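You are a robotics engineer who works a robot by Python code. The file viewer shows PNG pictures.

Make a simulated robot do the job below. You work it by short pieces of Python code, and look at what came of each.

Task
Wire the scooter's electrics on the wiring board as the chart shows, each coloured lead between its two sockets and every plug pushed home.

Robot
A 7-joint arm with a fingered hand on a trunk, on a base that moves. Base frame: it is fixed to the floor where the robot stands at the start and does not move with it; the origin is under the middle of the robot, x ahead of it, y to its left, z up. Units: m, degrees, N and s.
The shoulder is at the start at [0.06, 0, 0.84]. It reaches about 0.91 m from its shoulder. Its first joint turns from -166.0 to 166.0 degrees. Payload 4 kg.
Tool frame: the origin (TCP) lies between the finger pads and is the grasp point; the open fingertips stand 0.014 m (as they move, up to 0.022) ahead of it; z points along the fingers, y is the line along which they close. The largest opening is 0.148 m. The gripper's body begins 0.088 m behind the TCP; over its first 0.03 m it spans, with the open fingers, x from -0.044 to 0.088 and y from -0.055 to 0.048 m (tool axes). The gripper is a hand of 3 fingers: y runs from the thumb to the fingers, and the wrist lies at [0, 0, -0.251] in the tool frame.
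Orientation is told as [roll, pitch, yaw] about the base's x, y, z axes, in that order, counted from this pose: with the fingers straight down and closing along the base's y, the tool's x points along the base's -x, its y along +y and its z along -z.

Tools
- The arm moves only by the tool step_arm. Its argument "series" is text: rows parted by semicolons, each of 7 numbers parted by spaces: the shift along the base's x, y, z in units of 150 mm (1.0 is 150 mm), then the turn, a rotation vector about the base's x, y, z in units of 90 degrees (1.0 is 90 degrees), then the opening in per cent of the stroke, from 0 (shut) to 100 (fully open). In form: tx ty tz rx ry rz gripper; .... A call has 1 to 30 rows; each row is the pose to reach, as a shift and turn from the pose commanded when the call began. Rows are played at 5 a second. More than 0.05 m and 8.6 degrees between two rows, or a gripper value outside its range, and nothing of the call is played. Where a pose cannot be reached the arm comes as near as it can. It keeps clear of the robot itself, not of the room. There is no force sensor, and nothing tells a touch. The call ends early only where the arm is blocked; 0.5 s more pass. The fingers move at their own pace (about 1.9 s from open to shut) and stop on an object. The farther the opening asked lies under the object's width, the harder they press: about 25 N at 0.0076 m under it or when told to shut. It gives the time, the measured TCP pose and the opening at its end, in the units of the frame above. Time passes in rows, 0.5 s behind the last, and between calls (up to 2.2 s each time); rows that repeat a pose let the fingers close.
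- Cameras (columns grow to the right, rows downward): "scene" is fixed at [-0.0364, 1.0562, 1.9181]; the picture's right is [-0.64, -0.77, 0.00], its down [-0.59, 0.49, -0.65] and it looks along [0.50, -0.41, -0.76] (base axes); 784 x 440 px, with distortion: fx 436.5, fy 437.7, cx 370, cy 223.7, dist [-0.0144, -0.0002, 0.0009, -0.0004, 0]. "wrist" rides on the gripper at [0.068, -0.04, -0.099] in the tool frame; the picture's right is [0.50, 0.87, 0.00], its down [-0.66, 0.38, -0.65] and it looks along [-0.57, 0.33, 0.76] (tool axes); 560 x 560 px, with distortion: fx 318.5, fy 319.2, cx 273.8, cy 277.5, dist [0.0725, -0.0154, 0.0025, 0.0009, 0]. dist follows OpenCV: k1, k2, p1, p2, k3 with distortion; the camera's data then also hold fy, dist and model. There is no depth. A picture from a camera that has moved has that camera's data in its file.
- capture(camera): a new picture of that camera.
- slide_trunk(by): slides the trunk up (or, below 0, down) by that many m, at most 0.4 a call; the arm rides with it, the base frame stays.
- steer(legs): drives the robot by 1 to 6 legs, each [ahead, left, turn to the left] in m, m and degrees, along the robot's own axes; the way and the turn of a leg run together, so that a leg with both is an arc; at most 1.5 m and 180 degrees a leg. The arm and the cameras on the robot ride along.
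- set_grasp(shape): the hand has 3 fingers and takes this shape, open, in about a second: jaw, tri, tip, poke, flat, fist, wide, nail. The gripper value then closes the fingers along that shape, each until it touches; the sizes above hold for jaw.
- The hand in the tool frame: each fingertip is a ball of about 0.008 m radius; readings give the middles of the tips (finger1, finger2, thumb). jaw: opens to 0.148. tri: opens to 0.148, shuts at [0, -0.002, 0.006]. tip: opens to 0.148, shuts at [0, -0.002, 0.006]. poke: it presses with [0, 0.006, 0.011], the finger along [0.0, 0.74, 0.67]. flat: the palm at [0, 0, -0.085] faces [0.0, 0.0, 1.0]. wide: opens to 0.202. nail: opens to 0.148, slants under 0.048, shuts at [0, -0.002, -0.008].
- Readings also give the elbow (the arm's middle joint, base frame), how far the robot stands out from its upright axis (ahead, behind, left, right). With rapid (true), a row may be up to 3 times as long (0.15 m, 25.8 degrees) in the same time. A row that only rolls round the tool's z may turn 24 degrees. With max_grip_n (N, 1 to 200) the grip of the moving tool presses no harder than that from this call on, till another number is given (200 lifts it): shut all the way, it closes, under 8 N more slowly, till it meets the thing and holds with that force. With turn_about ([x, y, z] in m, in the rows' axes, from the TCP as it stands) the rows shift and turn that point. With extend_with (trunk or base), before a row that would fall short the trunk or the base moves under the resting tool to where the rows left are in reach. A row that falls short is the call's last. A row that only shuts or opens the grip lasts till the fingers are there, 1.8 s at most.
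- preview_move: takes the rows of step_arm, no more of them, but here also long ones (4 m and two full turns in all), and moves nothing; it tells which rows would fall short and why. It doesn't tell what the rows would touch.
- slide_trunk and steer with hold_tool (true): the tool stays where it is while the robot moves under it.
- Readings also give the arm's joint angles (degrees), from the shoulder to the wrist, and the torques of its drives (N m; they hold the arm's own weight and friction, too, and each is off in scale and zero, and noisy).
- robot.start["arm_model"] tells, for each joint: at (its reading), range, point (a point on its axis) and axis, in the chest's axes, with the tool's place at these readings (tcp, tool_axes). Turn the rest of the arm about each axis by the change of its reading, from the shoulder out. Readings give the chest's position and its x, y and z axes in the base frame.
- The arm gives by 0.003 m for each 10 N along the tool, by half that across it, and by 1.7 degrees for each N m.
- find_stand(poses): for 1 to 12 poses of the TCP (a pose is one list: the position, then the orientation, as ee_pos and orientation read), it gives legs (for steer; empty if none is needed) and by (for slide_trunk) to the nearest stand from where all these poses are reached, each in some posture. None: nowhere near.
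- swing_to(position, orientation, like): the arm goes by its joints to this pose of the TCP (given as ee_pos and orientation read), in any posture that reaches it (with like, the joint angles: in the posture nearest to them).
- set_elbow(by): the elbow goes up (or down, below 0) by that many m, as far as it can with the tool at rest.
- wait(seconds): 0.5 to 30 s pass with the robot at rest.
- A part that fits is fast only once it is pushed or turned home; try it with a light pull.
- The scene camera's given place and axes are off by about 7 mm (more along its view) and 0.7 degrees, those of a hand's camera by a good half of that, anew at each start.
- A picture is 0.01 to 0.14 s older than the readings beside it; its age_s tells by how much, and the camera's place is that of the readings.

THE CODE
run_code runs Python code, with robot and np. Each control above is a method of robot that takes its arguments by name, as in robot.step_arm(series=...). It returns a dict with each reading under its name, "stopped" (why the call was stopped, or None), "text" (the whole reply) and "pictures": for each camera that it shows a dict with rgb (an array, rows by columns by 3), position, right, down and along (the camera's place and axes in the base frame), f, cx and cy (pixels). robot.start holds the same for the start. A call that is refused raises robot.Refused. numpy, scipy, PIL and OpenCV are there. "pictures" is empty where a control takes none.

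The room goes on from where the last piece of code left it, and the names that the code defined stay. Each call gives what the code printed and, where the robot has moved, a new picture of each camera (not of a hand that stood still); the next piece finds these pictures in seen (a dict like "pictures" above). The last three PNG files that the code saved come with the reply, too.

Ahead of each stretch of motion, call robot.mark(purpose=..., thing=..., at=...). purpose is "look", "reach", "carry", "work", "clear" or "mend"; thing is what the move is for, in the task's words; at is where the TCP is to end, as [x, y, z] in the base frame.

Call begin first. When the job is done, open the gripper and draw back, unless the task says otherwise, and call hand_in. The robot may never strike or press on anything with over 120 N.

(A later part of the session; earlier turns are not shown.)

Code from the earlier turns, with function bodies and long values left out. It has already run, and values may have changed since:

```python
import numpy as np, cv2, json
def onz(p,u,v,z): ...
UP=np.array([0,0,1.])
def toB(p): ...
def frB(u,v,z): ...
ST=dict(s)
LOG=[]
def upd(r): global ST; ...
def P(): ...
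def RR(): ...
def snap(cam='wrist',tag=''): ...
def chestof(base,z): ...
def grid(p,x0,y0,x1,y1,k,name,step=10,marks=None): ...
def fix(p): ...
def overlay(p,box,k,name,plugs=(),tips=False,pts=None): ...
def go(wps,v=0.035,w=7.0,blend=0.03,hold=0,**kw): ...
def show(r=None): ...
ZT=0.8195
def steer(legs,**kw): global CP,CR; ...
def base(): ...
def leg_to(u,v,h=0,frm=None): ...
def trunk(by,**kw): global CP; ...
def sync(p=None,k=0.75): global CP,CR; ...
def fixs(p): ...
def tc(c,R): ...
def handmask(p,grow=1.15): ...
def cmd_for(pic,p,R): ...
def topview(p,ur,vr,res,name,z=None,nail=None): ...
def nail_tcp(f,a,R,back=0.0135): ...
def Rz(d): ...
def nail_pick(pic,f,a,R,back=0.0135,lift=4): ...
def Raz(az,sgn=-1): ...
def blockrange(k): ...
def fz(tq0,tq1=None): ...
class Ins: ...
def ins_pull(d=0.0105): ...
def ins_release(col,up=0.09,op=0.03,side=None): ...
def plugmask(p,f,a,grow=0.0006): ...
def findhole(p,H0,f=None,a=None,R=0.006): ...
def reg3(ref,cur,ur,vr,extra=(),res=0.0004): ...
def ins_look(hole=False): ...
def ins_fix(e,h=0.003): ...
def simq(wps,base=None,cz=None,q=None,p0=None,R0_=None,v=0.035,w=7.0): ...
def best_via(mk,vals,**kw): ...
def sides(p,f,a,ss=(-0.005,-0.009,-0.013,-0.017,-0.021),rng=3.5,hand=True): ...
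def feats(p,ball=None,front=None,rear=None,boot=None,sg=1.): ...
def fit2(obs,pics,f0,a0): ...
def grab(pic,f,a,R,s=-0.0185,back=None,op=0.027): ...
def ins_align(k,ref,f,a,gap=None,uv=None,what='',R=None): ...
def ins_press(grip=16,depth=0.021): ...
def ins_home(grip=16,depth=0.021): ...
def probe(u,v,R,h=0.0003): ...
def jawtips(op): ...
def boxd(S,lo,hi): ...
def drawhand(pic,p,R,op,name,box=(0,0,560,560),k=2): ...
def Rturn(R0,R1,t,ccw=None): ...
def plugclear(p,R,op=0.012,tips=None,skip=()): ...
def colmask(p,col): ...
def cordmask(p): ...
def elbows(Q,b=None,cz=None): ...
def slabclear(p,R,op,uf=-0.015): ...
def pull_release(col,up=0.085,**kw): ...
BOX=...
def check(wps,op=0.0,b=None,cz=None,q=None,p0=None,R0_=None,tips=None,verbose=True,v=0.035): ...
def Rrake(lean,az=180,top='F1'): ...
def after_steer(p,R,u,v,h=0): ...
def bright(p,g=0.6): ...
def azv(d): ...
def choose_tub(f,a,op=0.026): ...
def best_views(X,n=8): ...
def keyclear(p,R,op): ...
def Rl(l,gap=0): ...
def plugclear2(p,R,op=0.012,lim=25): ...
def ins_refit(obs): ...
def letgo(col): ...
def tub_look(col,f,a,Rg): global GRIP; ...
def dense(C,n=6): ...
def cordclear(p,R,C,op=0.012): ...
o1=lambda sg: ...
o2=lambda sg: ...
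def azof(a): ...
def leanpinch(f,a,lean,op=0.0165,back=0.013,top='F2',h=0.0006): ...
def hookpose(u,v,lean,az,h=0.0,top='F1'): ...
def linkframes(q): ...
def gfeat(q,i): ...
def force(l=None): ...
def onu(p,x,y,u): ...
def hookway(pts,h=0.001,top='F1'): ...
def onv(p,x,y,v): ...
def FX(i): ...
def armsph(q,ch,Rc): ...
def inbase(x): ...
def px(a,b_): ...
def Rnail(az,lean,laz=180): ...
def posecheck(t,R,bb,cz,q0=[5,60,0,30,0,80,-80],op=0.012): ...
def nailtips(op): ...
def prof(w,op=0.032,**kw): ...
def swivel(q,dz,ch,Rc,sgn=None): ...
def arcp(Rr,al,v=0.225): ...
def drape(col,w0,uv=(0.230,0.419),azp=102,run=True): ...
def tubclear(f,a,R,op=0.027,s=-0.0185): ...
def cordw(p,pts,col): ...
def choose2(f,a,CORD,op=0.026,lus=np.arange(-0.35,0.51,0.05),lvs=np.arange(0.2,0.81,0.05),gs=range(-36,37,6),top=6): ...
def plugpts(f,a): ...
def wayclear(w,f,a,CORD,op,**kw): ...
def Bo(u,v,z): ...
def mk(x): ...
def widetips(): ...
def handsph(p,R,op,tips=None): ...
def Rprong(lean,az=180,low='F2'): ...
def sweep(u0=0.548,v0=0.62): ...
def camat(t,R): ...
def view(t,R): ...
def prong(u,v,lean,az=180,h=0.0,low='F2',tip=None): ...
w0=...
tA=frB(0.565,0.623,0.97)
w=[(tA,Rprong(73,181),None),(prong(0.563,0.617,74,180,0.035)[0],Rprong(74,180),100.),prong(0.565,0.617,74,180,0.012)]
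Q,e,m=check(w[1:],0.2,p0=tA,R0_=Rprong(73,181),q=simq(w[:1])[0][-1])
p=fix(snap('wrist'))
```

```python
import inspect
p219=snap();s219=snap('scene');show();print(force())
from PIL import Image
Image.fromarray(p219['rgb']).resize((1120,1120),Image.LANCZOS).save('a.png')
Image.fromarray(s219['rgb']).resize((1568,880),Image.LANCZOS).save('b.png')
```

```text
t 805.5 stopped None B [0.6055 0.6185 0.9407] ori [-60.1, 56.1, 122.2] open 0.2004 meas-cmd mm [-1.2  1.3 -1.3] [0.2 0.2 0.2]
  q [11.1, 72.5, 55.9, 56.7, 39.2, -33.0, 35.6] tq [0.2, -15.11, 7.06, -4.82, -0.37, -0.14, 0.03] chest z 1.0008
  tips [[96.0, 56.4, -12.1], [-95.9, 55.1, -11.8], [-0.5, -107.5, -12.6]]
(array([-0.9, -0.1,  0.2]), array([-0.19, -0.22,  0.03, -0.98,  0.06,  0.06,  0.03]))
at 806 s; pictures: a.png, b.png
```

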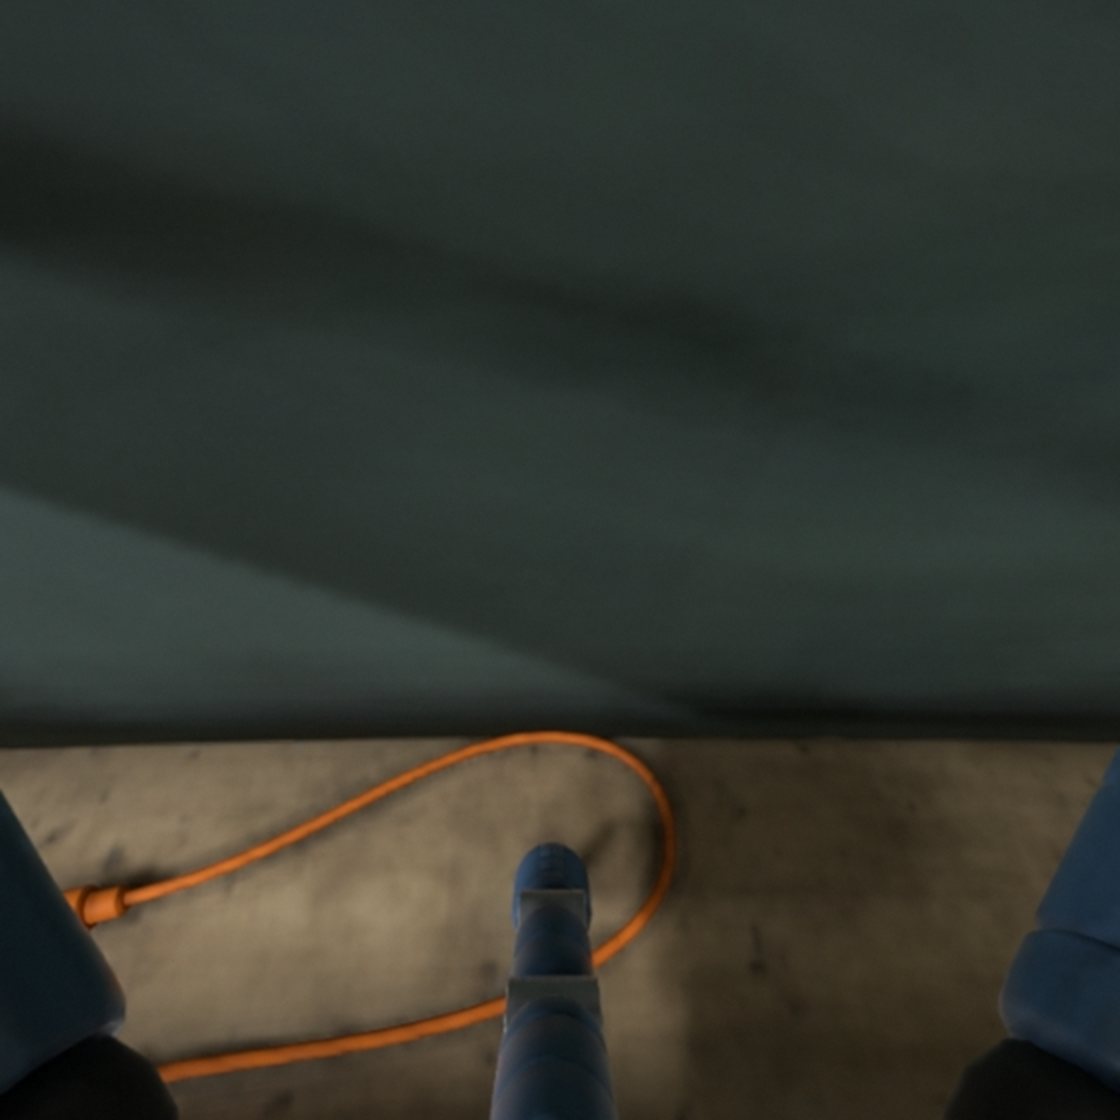

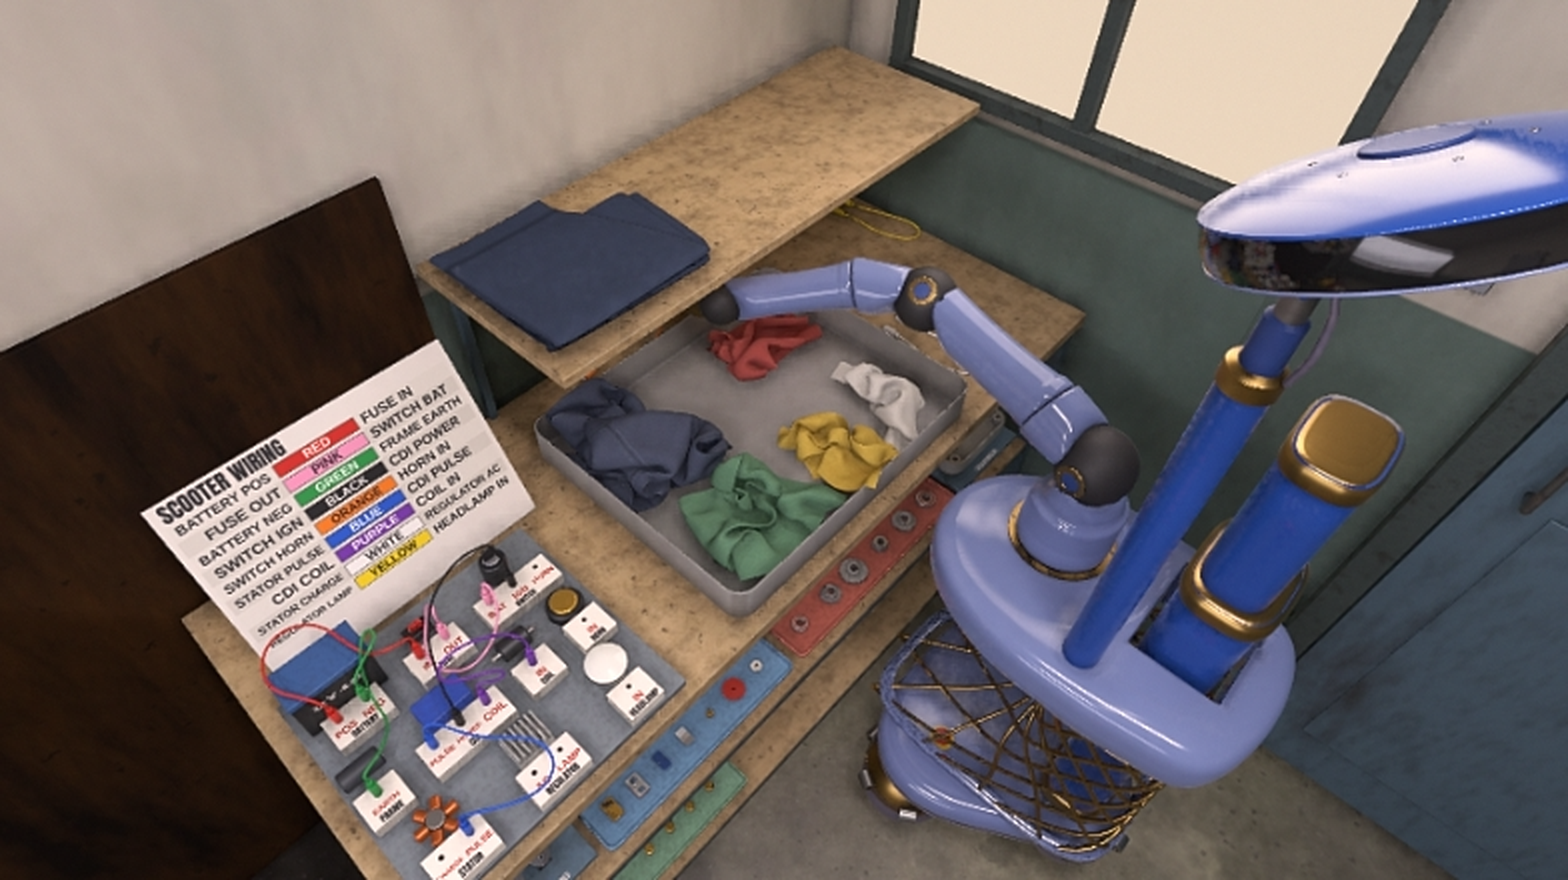

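```python
sync(p219)
w=[prong(0.565,0.617,74,180,h=0.0),prong(0.556,0.57,74,180,h=0.0),prong(0.548,0.48,72,180,h=0.0)]
check(w,0.2,tips=widetips())
for p,R,_ in w:
    print(toB(p).round(3),[toB(p+R@t).round(3) for t in widetips()])
w2=w+[prong(0.545,0.38,70,179),prong(0.543,0.28,70,177),prong(0.46,0.18,68,175),prong(0.33,0.16,62,175)]
check(w2,0.2,tips=widetips())
for p,R,_ in w2[3:]:
    print(toB(p).round(3),[toB(p+R@t).round(3) for t in widetips()])
print([toB(P()+RR()@t).round(4) for t in np.array(ST['fingertips'])])
print(BOX)
```

```text
rows 7 ik err 0.0001 q end [ 28.  70.  56.  67.  33. -25.  40.] travel 56 max|q| [28. 73. 56. 67. 39. 34. 41.] min q4 57.0 
  clear mm {'shelf': (55, 6, 4), 'tubB': (17, 6, 1), 'bench': (0, 3, 1), 'wallB': (11, 0, 0)}
[0.607 0.617 0.93 ] [array([0.61 , 0.523, 0.986]), array([0.565, 0.617, 0.828]), array([0.61 , 0.711, 0.986])]
[0.598 0.57  0.93 ] [array([0.601, 0.476, 0.986]), array([0.556, 0.57 , 0.828]), array([0.601, 0.664, 0.986])]
[0.593 0.48  0.928] [array([0.599, 0.386, 0.984]), array([0.548, 0.48 , 0.828]), array([0.599, 0.574, 0.984])]
rows 20 ik err 0.0002 q end [73. 57. 55. 89. 40. -0. 29.] travel 247 max|q| [73. 73. 56. 89. 45. 34. 41.] min q4 54.0 
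  clear mm {'shelf': (52, 8, 4), 'tubR': (32, 8, 1), 'tubB': (17, 6, 1), 'bench': (0, 16, 1), 'wallB': (11, 0, 0), 'post': (40, 13, 0)}
[0.594 0.379 0.927] [array([0.599, 0.285, 0.982]), array([0.545, 0.38 , 0.828]), array([0.603, 0.473, 0.982])]
[0.591 0.277 0.927] [array([0.594, 0.183, 0.982]), array([0.543, 0.28 , 0.828]), array([0.604, 0.371, 0.982])]
[0.512 0.175 0.925] [array([0.513, 0.081, 0.98 ]), array([0.46 , 0.18 , 0.828]), array([0.529, 0.269, 0.98 ])]
[0.392 0.155 0.919] [array([0.398, 0.059, 0.973]), array([0.33 , 0.16 , 0.828]), array([0.415, 0.247, 0.973])]
[array([0.6095, 0.5214, 0.9965]), array([0.5634, 0.6189, 0.8377]), array([0.6079, 0.7116, 0.9958])]
{'shelf': ((0.277, 0.05, 1.14), (0.61, 0.985, 1.162)), 'tubR': ((0.03, 0.37, 0.8), (0.465, 0.374, 0.887)), 'tubB': ((0.476, 0.385, 0.8), (0.482, 0.935, 0.887)), 'tubF': ((0.017, 0.385, 0.8), (0.021, 0.935, 0.887)), 'tubL': ((0.03, 0.943, 0.8), (0.465, 0.947, 0.887)), 'bench': ((-0.008, 0, 0.7845), (0.6, 1.5, 0.8195)), 'wallR': ((-1, -0.1, 0), (1, -0.02, 2)), 'wallB': ((0.63, -1, 0), (0.7, 2, 2)), 'window': ((-0.9, -0.1, 1.08), (0.5, 0.02, 2)), 'post': ((0.585, 0.055, 0.8), (0.625, 0.095, 1.14))}
at 806 s; pictures: none, as the robot has not moved
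```

```python
robot.mark(purpose='carry',thing='orange lead',at=list(map(float,prong(0.548,0.48,72,180)[0])))
w=[prong(0.565,0.614,74,180,h=-0.001),prong(0.556,0.57,74,180,h=-0.001),prong(0.55,0.50,73,180,h=-0.001)]
go(w,v=0.02,blend=0.004)
show();print(force())
p220=snap();print([toB(P()+RR()@t).round(4) for t in np.array(ST['fingertips'])])
Image.fromarray(p220['rgb']).resize((1120,1120),Image.LANCZOS).save('a.png')
```

```text
t 807.8 stopped None B [0.5917 0.502  0.9296] ori [-59.0, 55.5, 122.9] open 0.1997 meas-cmd mm [-1.8  1.8  1.4] [0.5 0.  0. ]
  q [25.6, 69.9, 55.7, 66.6, 31.3, -26.7, 42.5] tq [2.09, -11.18, 3.54, -3.15, 0.01, -0.84, -0.17] chest z 1.0006
  tips [[96.0, 56.4, -12.1], [-94.8, 53.9, -11.4], [-0.5, -107.5, -12.6]]
(array([-7.2,  2.5,  6.5]), array([ 1.7 ,  3.16, -4.41,  0.8 ,  0.35, -0.47, -0.17]))
[array([0.5962, 0.4047, 0.9849]), array([0.549 , 0.5035, 0.8286]), array([0.5952, 0.5949, 0.9851])]
at 808 s; pictures: scene, wrist, a.png
```

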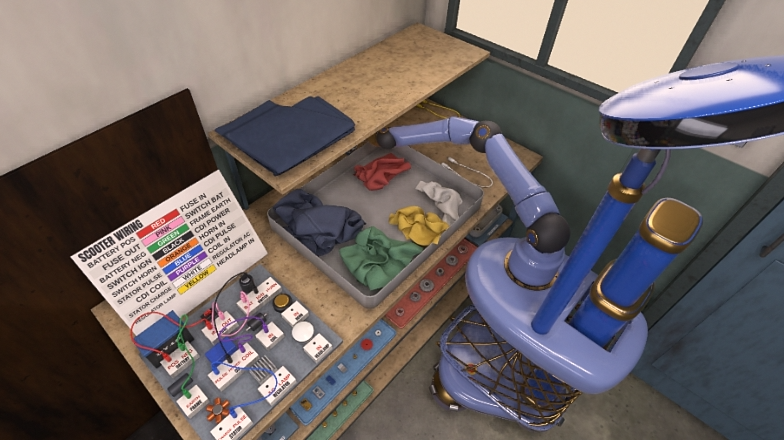

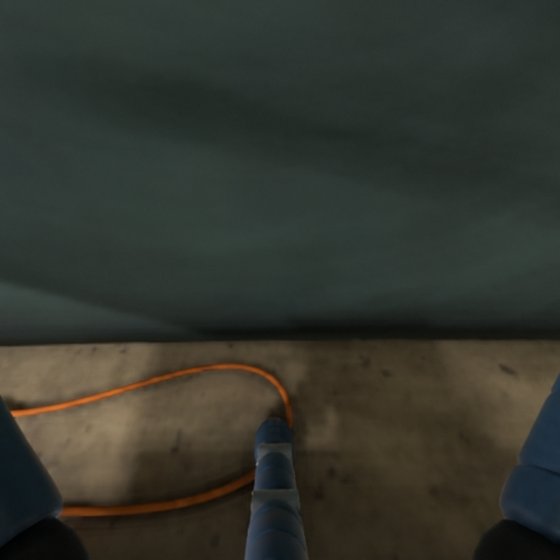

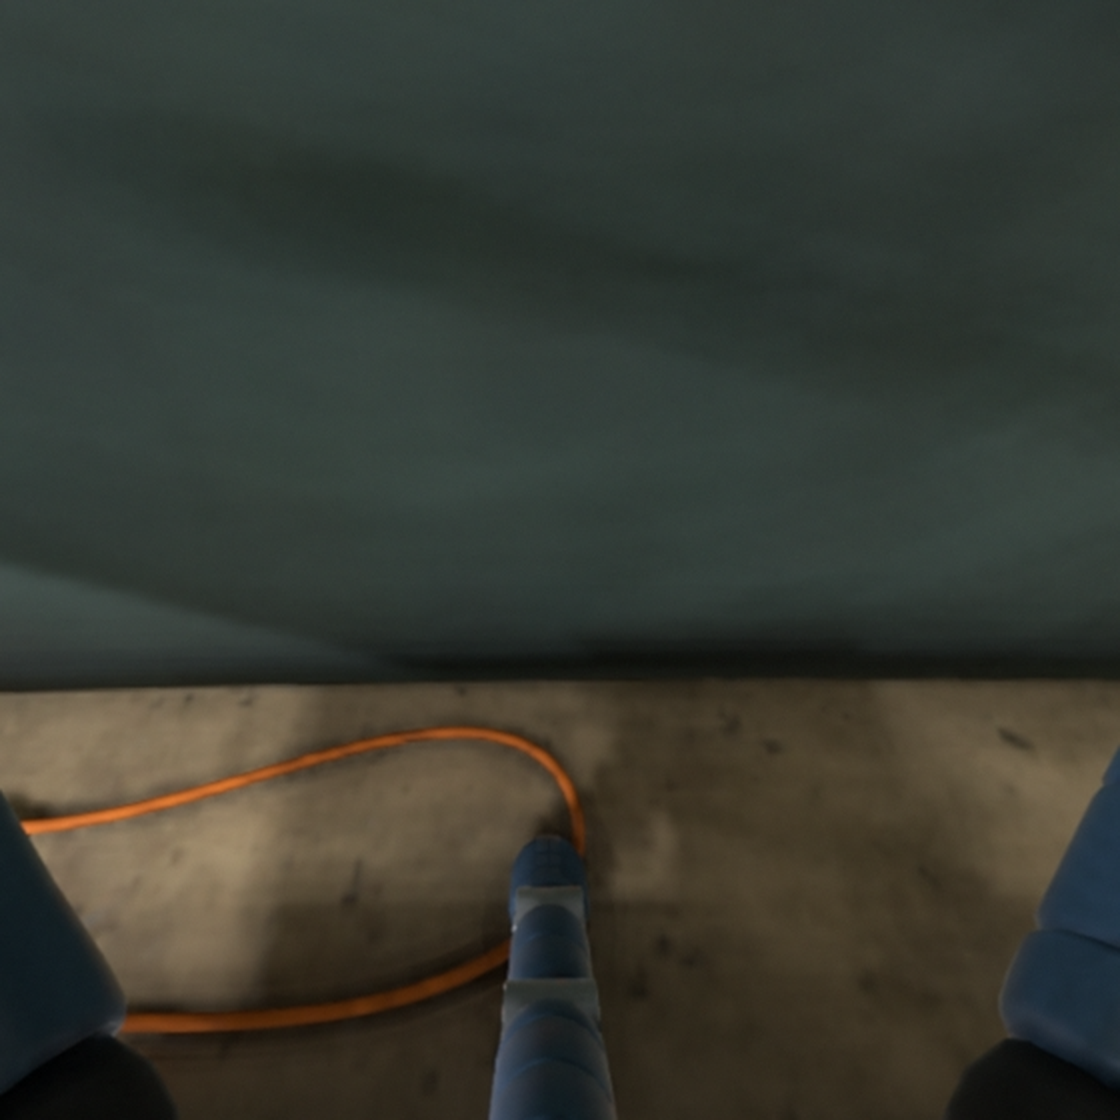

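```python
w=[prong(0.547,0.38,71,179,h=-0.0003),prong(0.538,0.28,70,177,h=-0.0003)]
robot.mark(purpose='carry',thing='orange lead',at=list(map(float,w[-1][0])))
check(w,0.2,tips=widetips())
go(w,v=0.028,blend=0.02)
show();print(force())
p221=snap();print([toB(P()+RR()@t).round(4) for t in np.array(ST['fingertips'])])
Image.fromarray(p221['rgb']).resize((1120,1120),Image.LANCZOS).save('a.png')
```

```text
rows 9 ik err 0.0002 q end [36. 69. 41. 53. 41. -1. 39.] travel 82 max|q| [36. 70. 56. 67. 41. 27. 42.] min q4 53.0 
  clear mm {'shelf': (55, 7, 4), 'tubR': (31, 4, 1), 'tubB': (17, 0, 1), 'bench': (-1, 0, 1), 'wallB': (20, 4, 2)}
t 810.3 stopped None B [0.5872 0.2768 0.9271] ori [-53.7, 54.2, 124.3] open 0.2001 meas-cmd mm [ 0.8 -0.6  0.6] [0.1 0.3 0.1]
  q [34.2, 67.9, 37.6, 51.9, 44.1, 0.8, 38.8] tq [1.12, -13.16, 3.73, -5.64, -0.09, -0.57, -0.15] chest z 0.9996
  tips [[96.0, 56.4, -12.1], [-94.8, 56.9, -12.5], [-0.5, -107.5, -12.6]]
(array([-2.8,  1.8,  3.1]), array([ 0.73,  2.05, -1.36,  0.32, -0.14, -0.3 , -0.15]))
[array([0.5899, 0.1795, 0.9826]), array([0.5372, 0.2777, 0.8277]), array([0.5986, 0.3695, 0.9817])]
at 810 s; pictures: scene, wrist, a.png
```

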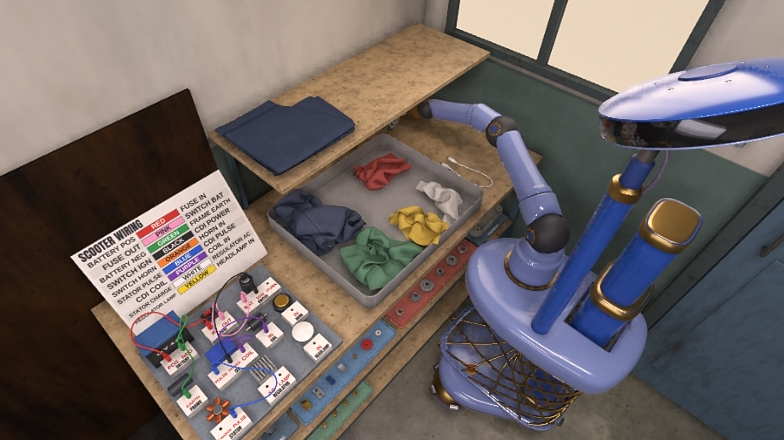

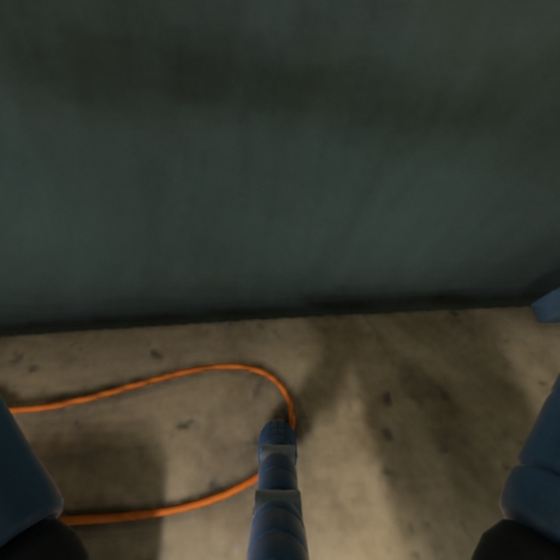

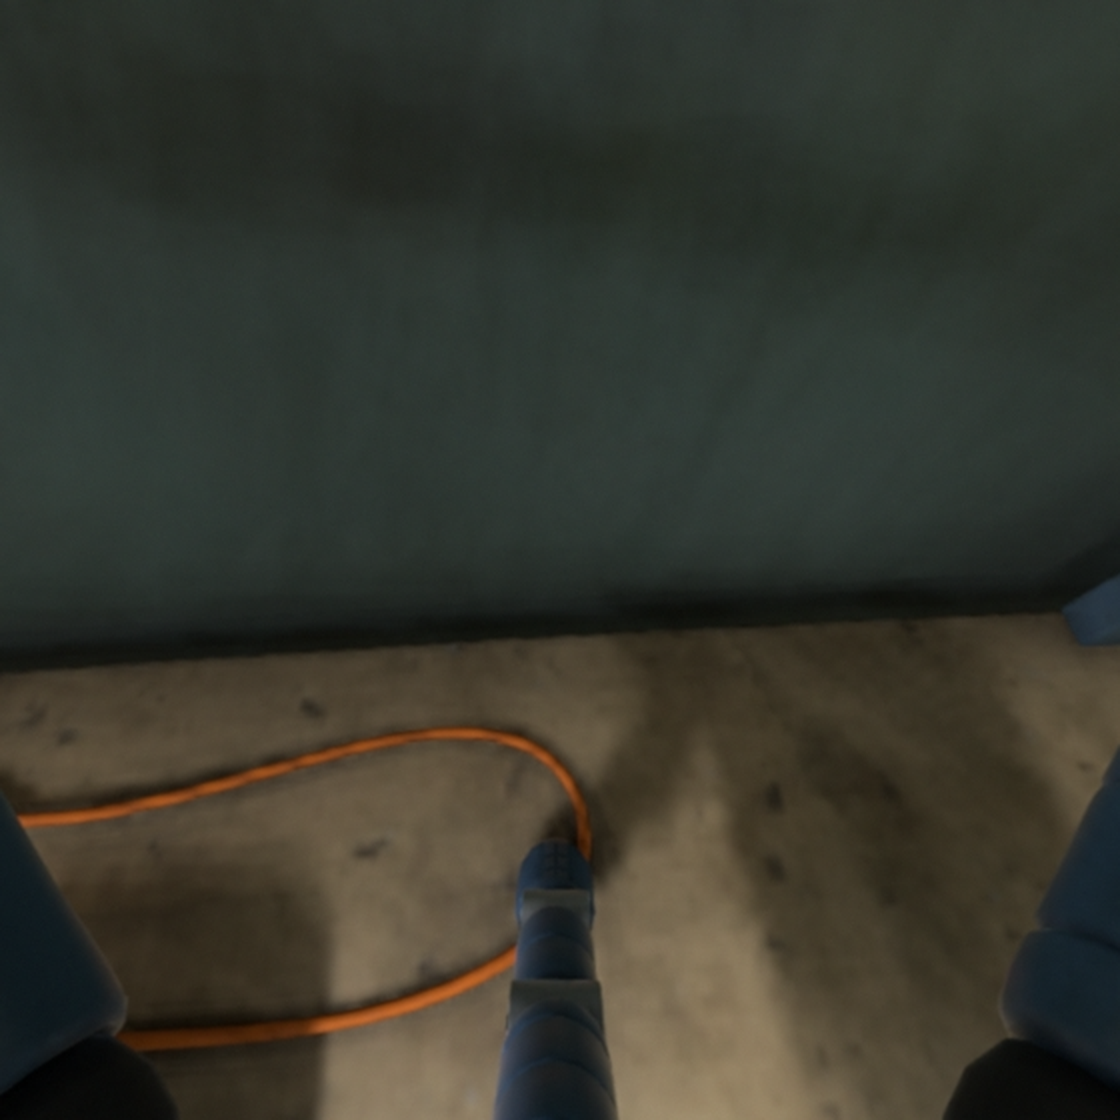

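```python
print(toB(onz(fix(p221),535,305,ZT)),toB(onz(fix(p221),540,321,ZT)))
```

```text
[0.6116 0.0958 0.8195] [0.6    0.0979 0.8195]
at 810 s; pictures: none, as the robot has not moved
```

```python
h=-0.0003
w=[prong(0.51,0.215,69,175,h=h),prong(0.44,0.18,68,172,h=h),prong(0.33,0.17,66,168,h=h)]
Q,e,m=check(w,0.2,tips=widetips())
for p,R,_ in w: print(toB(p).round(3),[toB(p+R@t).round(3) for t in widetips()])
w3=w+[prong(0.2,0.17,62,160,h=h),prong(0.06,0.17,58,150,h=h)]
Q,e,m=check(w3,0.2,tips=widetips());print(Q[::3].round(0))
```

```text
rows 10 ik err 0.0001 q end [ 79.  63.  67.  97.  31. -17.  33.] travel 170 max|q| [79. 68. 67. 97. 44. 17. 39.] min q4 52.0 
  clear mm {'shelf': (56, 0, 4), 'bench': (0, 6, 1), 'wallB': (25, 0, 2), 'post': (30, 2, 0)}
[0.56  0.211 0.926] [array([0.56 , 0.116, 0.981]), array([0.51 , 0.215, 0.828]), array([0.577, 0.304, 0.981])]
[0.491 0.173 0.925] [array([0.488, 0.078, 0.98 ]), array([0.44 , 0.18 , 0.828]), array([0.514, 0.265, 0.98 ])]
[0.384 0.159 0.923] [array([0.375, 0.064, 0.978]), array([0.33 , 0.17 , 0.828]), array([0.415, 0.249, 0.978])]
rows 17 ik err 0.0002 q end [122.  50.  81. 137.  32. -28.  42.] travel 303 max|q| [122.  68.  81. 137.  44.  29.  42.] min q4 52.0 
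  clear mm {'shelf': (56, 0, 4), 'bench': (0, 9, 1), 'wallR': (56, 16, 0), 'wallB': (25, 0, 2), 'post': (29, 2, 0)}
[[ 34.  68.  38.  52.  44.   1.  39.]
 [ 42.  67.  41.  55.  42.   2.  37.]
 [ 63.  65.  58.  79.  36.  -9.  31.]
 [ 82.  62.  68. 101.  31. -19.  34.]
 [ 98.  56.  73. 119.  31. -26.  38.]
 [116.  51.  79. 133.  31. -29.  42.]]
at 810 s; pictures: none, as the robot has not moved
```

```python
robot.mark(purpose='carry',thing='orange lead',at=list(map(float,w[-1][0])))
go(w,v=0.028,blend=0.03)
show();print(force())
p222=fix(snap());print([toB(P()+RR()@t).round(4) for t in np.array(ST['fingertips'])])
Image.fromarray(p222['rgb']).resize((1120,1120),Image.LANCZOS).save('a.png')
```

```text
t 813.2 stopped None B [0.3858 0.1587 0.9231] ori [-48.8, 52.2, 119.4] open 0.2002 meas-cmd mm [1.7 0.4 0.2] [ 0.2 -0.2  0.2]
  q [77.7, 62.4, 65.9, 96.3, 29.8, -16.4, 35.3] tq [0.47, -10.77, 6.87, -3.16, 0.06, -0.05, -0.01] chest z 0.9997
  tips [[96.0, 56.4, -12.1], [-92.8, 53.8, -10.7], [-0.5, -107.5, -12.6]]
(array([-1.3,  1.2,  4.7]), array([ 0.08,  0.8 , -2.88,  0.2 ,  0.25,  0.12, -0.01]))
[array([0.3768, 0.0614, 0.9778]), array([0.3339, 0.1697, 0.8293]), array([0.4146, 0.2478, 0.9774])]
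at 813 s; pictures: scene, wrist, a.png
```

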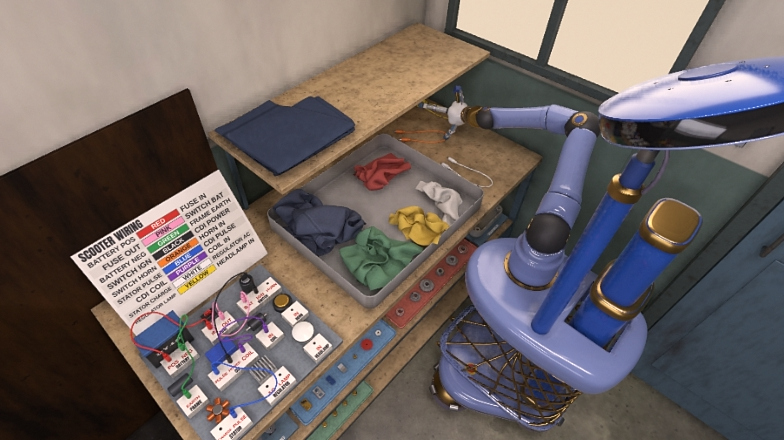

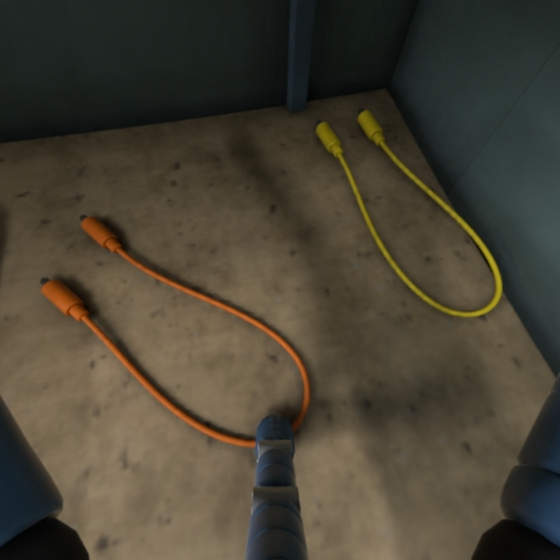

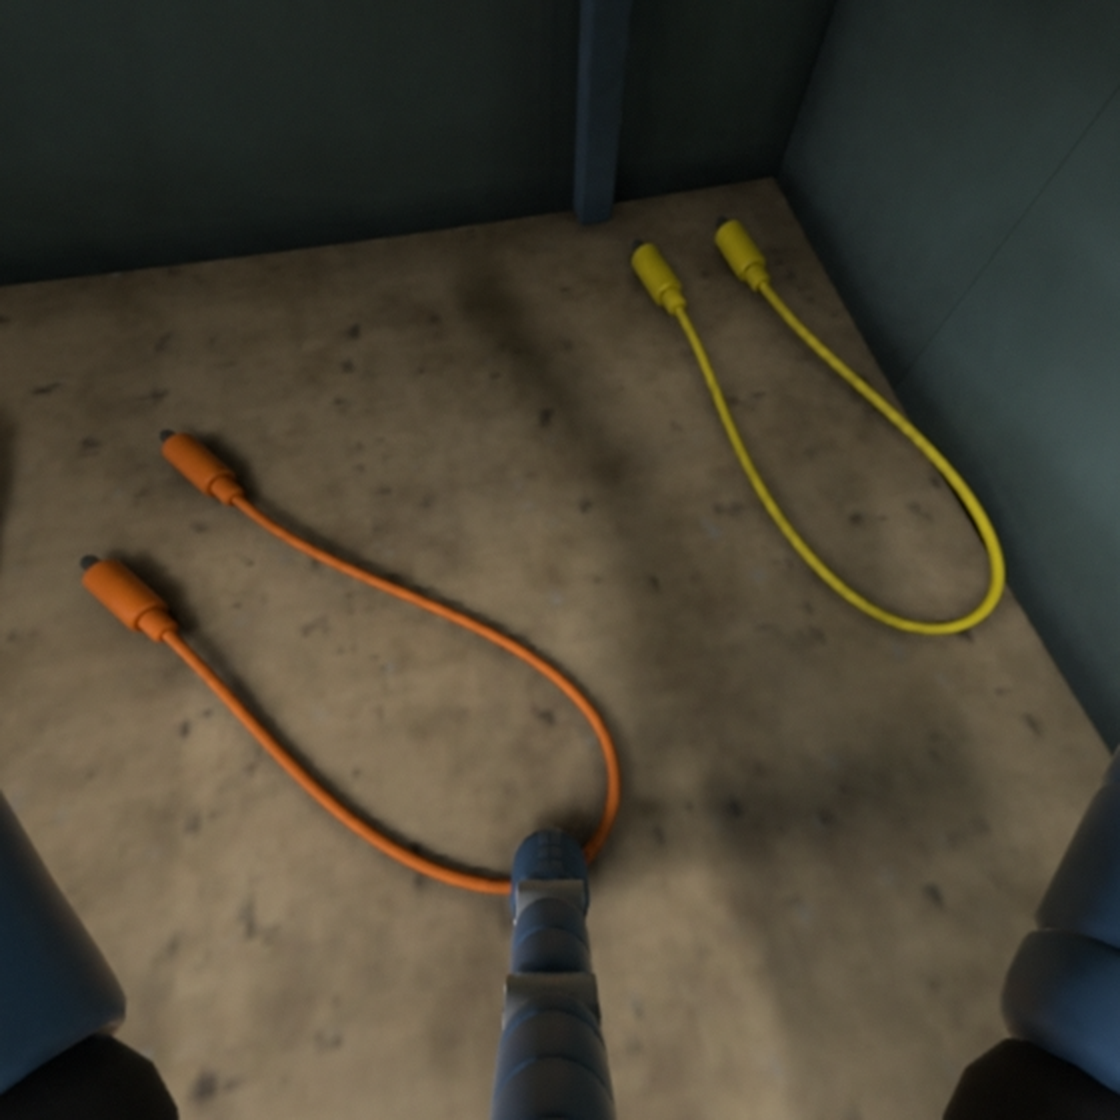

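```python
for nm,px,z in [('cordL',(250,443),.0015),('cordR',(297,425),.0015),('p1',(62,296),.006),('p2',(100,233),.006),('far',(308,390),.0015),('near',(200,428),.0015),('y1',(328,137),.006),('y2',(370,125),.006),('yapex',(470,315),.0015),('yL',(400,272),.0015),('yR',(497,275),.0015),('edge',(505,297),0),('corner',(388,89),0)]:
    print(nm,toB(onz(p222,*px,ZT+z)).round(4))
s222=fixs(snap('scene'))
topview(s222,(-0.02,0.55),(-0.02,0.45),0.0005,'b.png')
overlay(bright(p222,0.8),(220,390,330,480),9,'a.png',tips=True)
```

```text
cordL [0.3314 0.1856 0.821 ]
cordR [0.3347 0.1572 0.821 ]
p1 [0.4451 0.294  0.8255]
p2 [0.4921 0.2709 0.8255]
far [0.3518 0.146  0.821 ]
near [0.345  0.2128 0.821 ]
y1 [0.5543 0.0759 0.8255]
y2 [0.5602 0.0353 0.8255]
yapex [0.3769 0.0282 0.821 ]
yL [0.4166 0.0607 0.821 ]
yR [ 0.4007 -0.0034  0.821 ]
edge [ 0.3847 -0.0014  0.8195]
corner [ 0.6102 -0.0014  0.8195]
at 813 s; pictures: b.png, a.png
```

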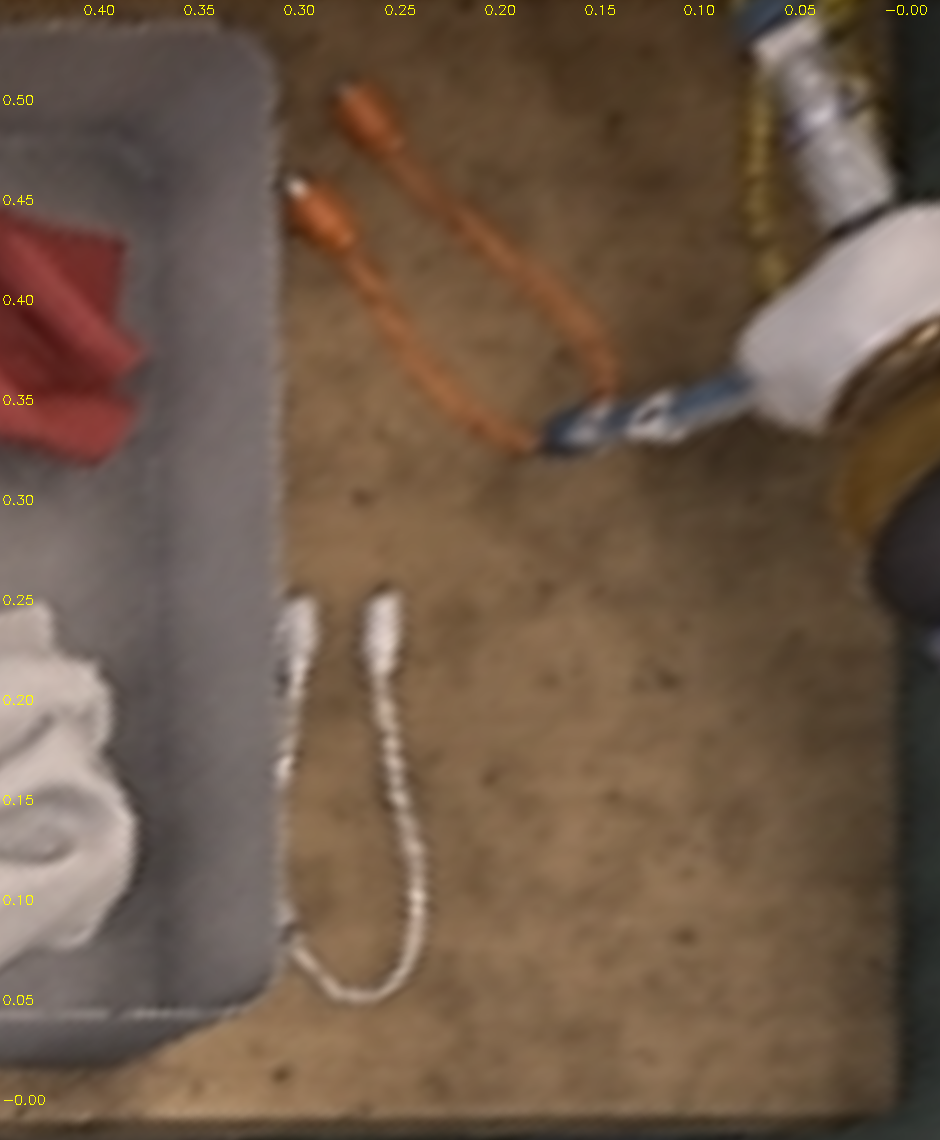

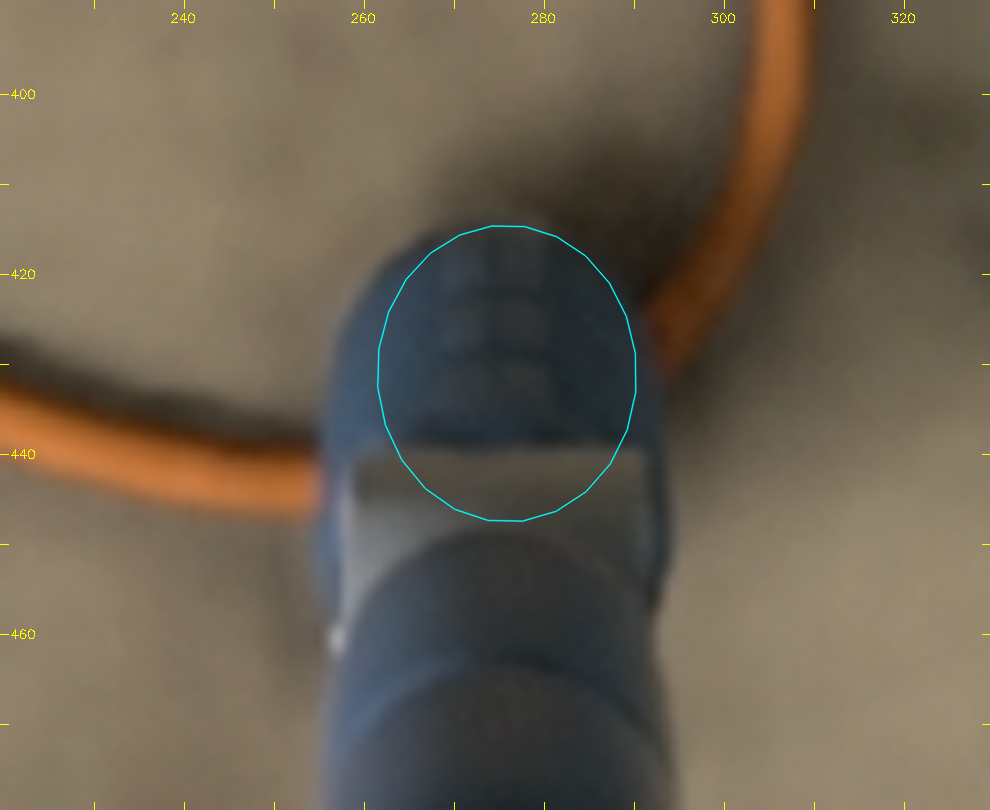

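```python
robot.mark(purpose='carry',thing='orange lead',at=list(map(float,prong(0.06,0.14,62,172)[0])))
steer([leg_to(-0.39,0.335)],hold_tool=True);show();print(base(),force())
print([toB(P()+RR()@t).round(4) for t in np.array(ST['fingertips'])])
w=[prong(0.22,0.145,64,168,h=0),prong(0.06,0.135,58,166,h=0)]
Q,e,m=check(w,0.2,tips=widetips());print(Q[::2].round(0))
for p,R,_ in w: print(toB(p).round(3),[toB(p+R@t).round(3) for t in widetips()])
```

```text
t 818.1 stopped None B [0.3885 0.165  0.9248] ori [-48.4, 52.3, 119.8] open 0.2005 meas-cmd mm [3.7 7.  1.9] [ 0.  -0.   0.3]
  q [54.6, 63.8, 65.7, 92.0, 37.6, -34.7, 35.6] tq [0.35, -9.1, 4.75, -0.55, 0.49, 0.25, 0.01] chest z 0.9998
  tips [[96.0, 56.4, -12.1], [-96.5, 56.2, -13.0], [-0.5, -107.5, -12.6]]
[-0.3942  0.3384  0.2   ] (array([-1.6,  0.6,  8.6]), array([-0.04,  3.02, -4.88,  2.66,  0.92,  0.43,  0.01]))
[array([0.3799, 0.0679, 0.9799]), array([0.3324, 0.1763, 0.828 ]), array([0.4174, 0.2544, 0.9787])]
rows 10 ik err 0.0 q end [100.  49.  81. 137.  33. -33.  45.] travel 141 max|q| [100.  64.  81. 137.  38.  36.  45.] min q4 92.0 
  clear mm {'bench': (0, 0, 1), 'wallR': (30, 5, 4), 'window': (-10, 5, 4)}
[[ 55.  64.  66.  92.  38. -35.  36.]
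 [ 61.  62.  67.  99.  36. -35.  38.]
 [ 72.  59.  71. 111.  33. -36.  41.]
 [ 82.  55.  74. 123.  33. -36.  43.]
 [ 94.  51.  78. 133.  33. -35.  45.]
 [100.  49.  81. 137.  33. -33.  45.]]
[0.277 0.133 0.921] [array([0.27 , 0.038, 0.975]), array([0.22 , 0.145, 0.828]), array([0.31 , 0.222, 0.975])]
[0.126 0.119 0.915] [array([0.121, 0.022, 0.967]), array([0.06 , 0.135, 0.828]), array([0.167, 0.206, 0.967])]
at 818 s; pictures: scene, wrist
```

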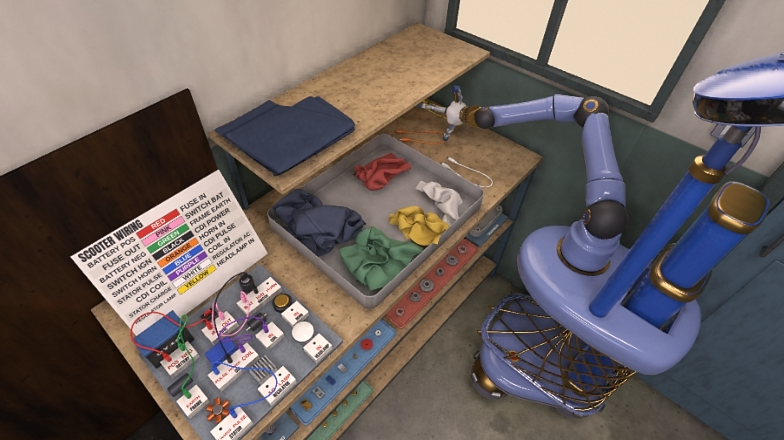

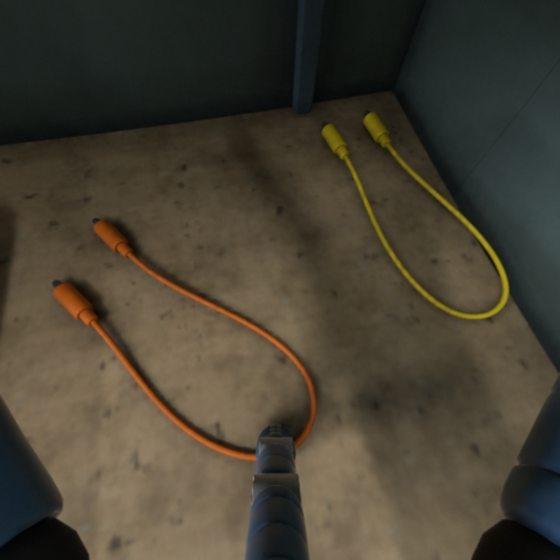

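```python
ch,Rc=chestof(ST['robot x, y, heading'],ST['chest position'][2])
print(toB(ST['elbow']))
CP=P()-0.001*UP;CR=RR()
for dz in (0.04,0.07,0.09,0.11,0.12):
    q,el=swivel(ST['joint angles'],dz,ch,Rc);print(dz,q.round(0),el)
    Q,e,m=check(w,0.2,tips=widetips(),q=q)
```

```text
[-0.126   0.104   1.1391]
0.04 [ 48.  55.  52.  92.  33. -28.  53.] [-0.12   0.144  1.176]
rows 10 ik err 0.0001 q end [ 96.  37.  73. 137.  18. -28.  67.] travel 166 max|q| [ 96.  55.  73. 137.  33.  31.  67.] min q4 92.0 
  clear mm {'bench': (0, 6, 1), 'wallR': (33, 9, 0), 'window': (32, 4, 4)}
0.07 [ 39.  48.  35.  92.  23. -23.  75.] [-0.111  0.188  1.205]
rows 10 ik err 0.0001 q end [ 87.  26.  59. 137.  -2. -26.  94.] travel 190 max|q| [ 87.  48.  59. 137.  23.  28.  94.] min q4 92.0 
  clear mm {'bench': (0, 6, 1), 'wallR': (33, 9, 0)}
0.09 [ 17.  42.   4.  92.  -3. -20. 120.] [-0.092  0.266  1.225]
rows 10 ik err 0.0002 q end [ 43.  15.  10. 137. -29. -31. 133.] travel 155 max|q| [ 43.  42.  10. 137.  29.  31. 133.] min q4 92.0 
  clear mm {'bench': (0, 6, 1), 'wallR': (33, 9, 0)}
0.11 [-11.  48. -38.  92. -32. -28. 173.] [-0.064  0.369  1.202]
rows 10 ik err 0.0001 q end [-12.  22. -51. 137. -43. -43. 158.] travel 130 max|q| [ 12.  48.  51. 137.  43.  43. 173.] min q4 92.0 
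  clear mm {'bench': (0, 6, 1), 'wallR': (33, 9, 0)}
0.12 [-11.  48. -38.  92. -32. -28. 173.] [-0.064  0.369  1.202]
rows 10 ik err 0.0001 q end [-12.  22. -51. 137. -43. -43. 158.] travel 130 max|q| [ 12.  48.  51. 137.  43.  43. 173.] min q4 92.0 
  clear mm {'bench': (0, 6, 1), 'wallR': (33, 9, 0)}
at 818 s; pictures: none, as the robot has not moved
```

```python
last=None
for i,l in enumerate(LOG):
    if l.get('shape')=='nail' and l['time_s']>450:
        key=tuple(np.round(np.array(l['joint angles'])/6))
        if key!=last: print(i,l['time_s'],toB(l['ee_pos']).round(3),np.round(l['joint angles']),toB(l['elbow']).round(2),l['chest position'][2],l['opening'])
        last=key
```

```text
402 450.3 [0.224 0.194 0.892] [  0.  46. -22.  75.  18.  61.  79.] [-0.06  0.31  1.27] 1.0603 0.1374
403 452.7 [0.248 0.197 0.85 ] [  1.  54. -21.  68.  19.  60.  80.] [-0.03  0.31  1.23] 1.0603 0.0311
405 454.0 [0.247 0.2   0.821] [  2.  56. -19.  69.  19.  57.  73.] [-0.02  0.31  1.22] 1.0603 0.0298
407 456.6 [0.246 0.198 0.852] [  2.  54. -19.  69.  18.  60.  74.] [-0.04  0.31  1.23] 1.0603 0.0125
409 460.9 [0.231 0.419 0.893] [-7. 44.  4. 76. -3. 60. -2.] [-0.06  0.37  1.28] 1.0603 0.0123
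413 463.9 [0.215 0.427 0.946] [-8. 38.  5. 78. -3. 64. -1.] [-0.09  0.37  1.3 ] 1.0603 0.0379
484 545.1 [0.178 0.152 0.89 ] [  5.  45. -18.  77.  15.  60.  62.] [-0.09  0.28  1.27] 1.0596 0.1392
485 547.4 [0.2   0.149 0.848] [  6.  52. -17.  72.  16.  58.  63.] [-0.07  0.27  1.24] 1.0596 0.0335
487 548.8 [0.199 0.15  0.82 ] [  6.  55. -17.  72.  16.  56.  61.] [-0.06  0.27  1.22] 1.0596 0.0314
489 551.2 [0.198 0.15  0.853] [  6.  52. -17.  71.  16.  59.  62.] [-0.07  0.27  1.24] 1.0596 0.0138
491 555.2 [0.231 0.42  0.891] [-8. 51.  4. 64. -4. 65. -1.] [-0.07  0.36  1.24] 1.0596 0.014
495 558.7 [0.212 0.429 0.944] [-9. 44.  5. 67. -3. 69.  1.] [-0.1   0.36  1.28] 1.0596 0.0397
605 687.4 [0.298 0.211 0.889] [  31.   18.   18.   98.   -1.   45. -104.] [-0.09  0.26  1.23] 0.923 0.138
609 690.7 [0.298 0.211 0.889] [ 71.  44.  83.  98. -53.  60. -67.] [-0.09  0.11  1.16] 0.9226 0.1472
610 693.2 [0.418 0.214 0.847] [ 47.  55.  68.  76. -64.  60. -63.] [0.01 0.14 1.1 ] 0.9221 0.0405
613 695.2 [0.426 0.219 0.832] [ 28.  67.  64.  36. -58.  90. -86.] [0.08 0.22 1.04] 0.9221 0.0325
615 696.0 [0.423 0.22  0.819] [ 26.  69.  63.  32. -58.  92. -87.] [0.09 0.22 1.03] 0.9221 0.0324
617 698.4 [0.421 0.219 0.834] [ 24.  69.  63.  29. -57.  94. -88.] [0.09 0.23 1.03] 0.9221 0.014
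619 702.0 [0.362 0.23  0.988] [ 78.  30.  85. 108. -72.  29. -45.] [-0.14  0.17  1.21] 0.923 0.0141
621 703.3 [0.337 0.231 1.009] [ 86.  30.  95. 109. -67.  33. -50.] [-0.17  0.16  1.21] 0.9224 0.0141
623 705.6 [0.332 0.23  1.02 ] [ 89.  30.  98. 109. -66.  33. -50.] [-0.18  0.16  1.22] 0.9224 0.0144
625 708.9 [0.322 0.23  1.026] [ 92.  30. 101. 110. -64.  35. -52.] [-0.18  0.16  1.22] 0.9224 0.0145
627 714.0 [0.215 0.231 1.031] [ 94.  35. 112. 100. -43.  72. -67.] [-0.19  0.14  1.21] 0.9224 0.0145
630 716.6 [0.104 0.239 1.031] [112.  14. 110. 100. -16.  62. -88.] [-0.32  0.26  1.25] 0.9227 0.0141
631 719.1 [0.105 0.239 1.029] [ 95.  12.  86. 119. -16.  37. -89.] [-0.3   0.27  1.38] 1.0576 0.0141
633 722.8 [0.229 0.418 0.891] [ 14.  46.  34.  82. -31.  56.  17.] [-0.07  0.3   1.27] 1.0585 0.0144
637 725.9 [0.212 0.429 0.945] [ 15.  40.  36.  83. -27.  61.  16.] [-0.09  0.31  1.3 ] 1.0585 0.039
at 818 s; pictures: none, as the robot has not moved
```

```python
upd(robot.set_elbow(by=0.08));show();print(toB(ST['elbow']),force())
print([toB(P()+RR()@t).round(4) for t in np.array(ST['fingertips'])])
Q,e,m=check(w,0.2,tips=widetips());print(Q[::2].round(0))
```

```text
t 819.4 stopped None B [0.3877 0.1649 0.9265] ori [-48.4, 52.2, 119.8] open 0.2005 meas-cmd mm [-0.8 -0.2  2.7] [ 0.1  0.  -0. ]
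  q [35.8, 46.2, 31.1, 91.7, 20.8, -21.8, 80.1] tq [0.21, -9.74, 2.37, -2.77, 0.21, 0.53, 0.0] chest z 0.9997
  tips [[96.0, 56.4, -12.1], [-101.0, 57.9, -17.0], [-0.5, -107.5, -12.6]]
[-0.1047  0.201   1.2124] (array([ 5.1, -0.9,  4.7]), array([-0.18,  2.77, -2.07,  3.06,  0.36,  1.66,  0.  ]))
[array([0.3791, 0.0677, 0.9814]), array([0.3262, 0.1782, 0.8271]), array([0.4166, 0.2542, 0.9805])]
rows 10 ik err 0.0 q end [ 83.  24.  55. 137.  -7. -26. 101.] travel 194 max|q| [ 83.  46.  55. 137.  21.  27. 101.] min q4 92.0 
  clear mm {'bench': (0, 6, 1), 'wallR': (33, 9, 0)}
[[ 36.  46.  31.  92.  21. -22.  80.]
 [ 41.  44.  34.  98.  17. -24.  82.]
 [ 52.  39.  40. 111.  10. -26.  87.]
 [ 63.  33.  45. 122.   4. -27.  92.]
 [ 75.  27.  51. 133.  -2. -27.  97.]
 [ 83.  24.  55. 137.  -7. -26. 101.]]
at 819 s; pictures: scene, wrist
```

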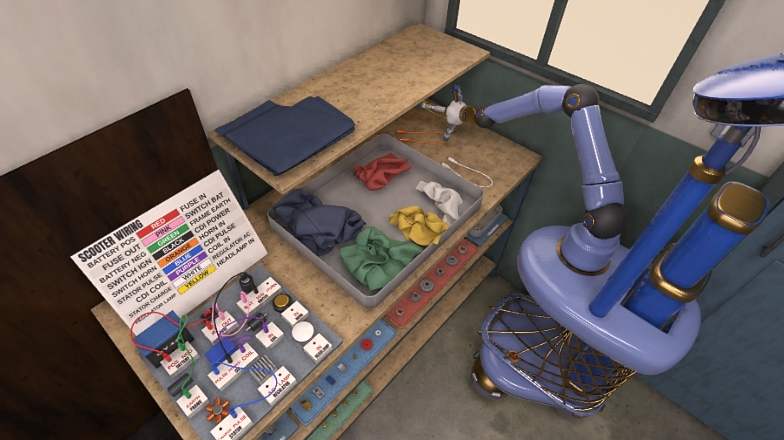

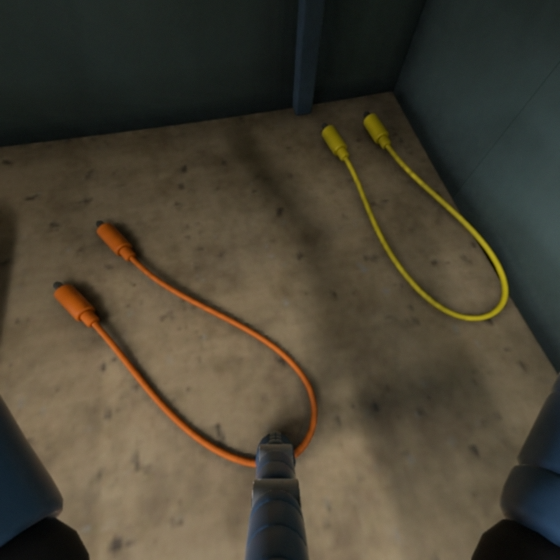

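```python
w=[prong(0.22,0.145,63,168,h=0.0)]
go(w,v=0.028);show();print(force())
print([toB(P()+RR()@t).round(4) for t in np.array(ST['fingertips'])])
```

```text
t 821.3 stopped None B [0.2782 0.1317 0.9239] ori [-44.1, 50.1, 122.6] open 0.2005 meas-cmd mm [-0.6 -0.8  3.7] [ 0.2  0.4 -0.3]
  q [54.9, 36.5, 40.8, 113.3, 9.7, -24.7, 87.6] tq [0.54, -8.01, 1.41, -2.48, 0.18, 0.47, -0.14] chest z 0.9997
  tips [[96.0, 56.4, -12.1], [-100.9, 58.3, -18.5], [-0.1, -107.4, -13.6]]
(array([2.9, 0.2, 5.9]), array([ 0.15,  2.04, -3.17,  2.69,  0.32,  1.67, -0.14]))
[array([0.2719, 0.0338, 0.9779]), array([0.2098, 0.1468, 0.829 ]), array([0.3103, 0.2198, 0.978 ])]
at 821 s; pictures: scene, wrist
```

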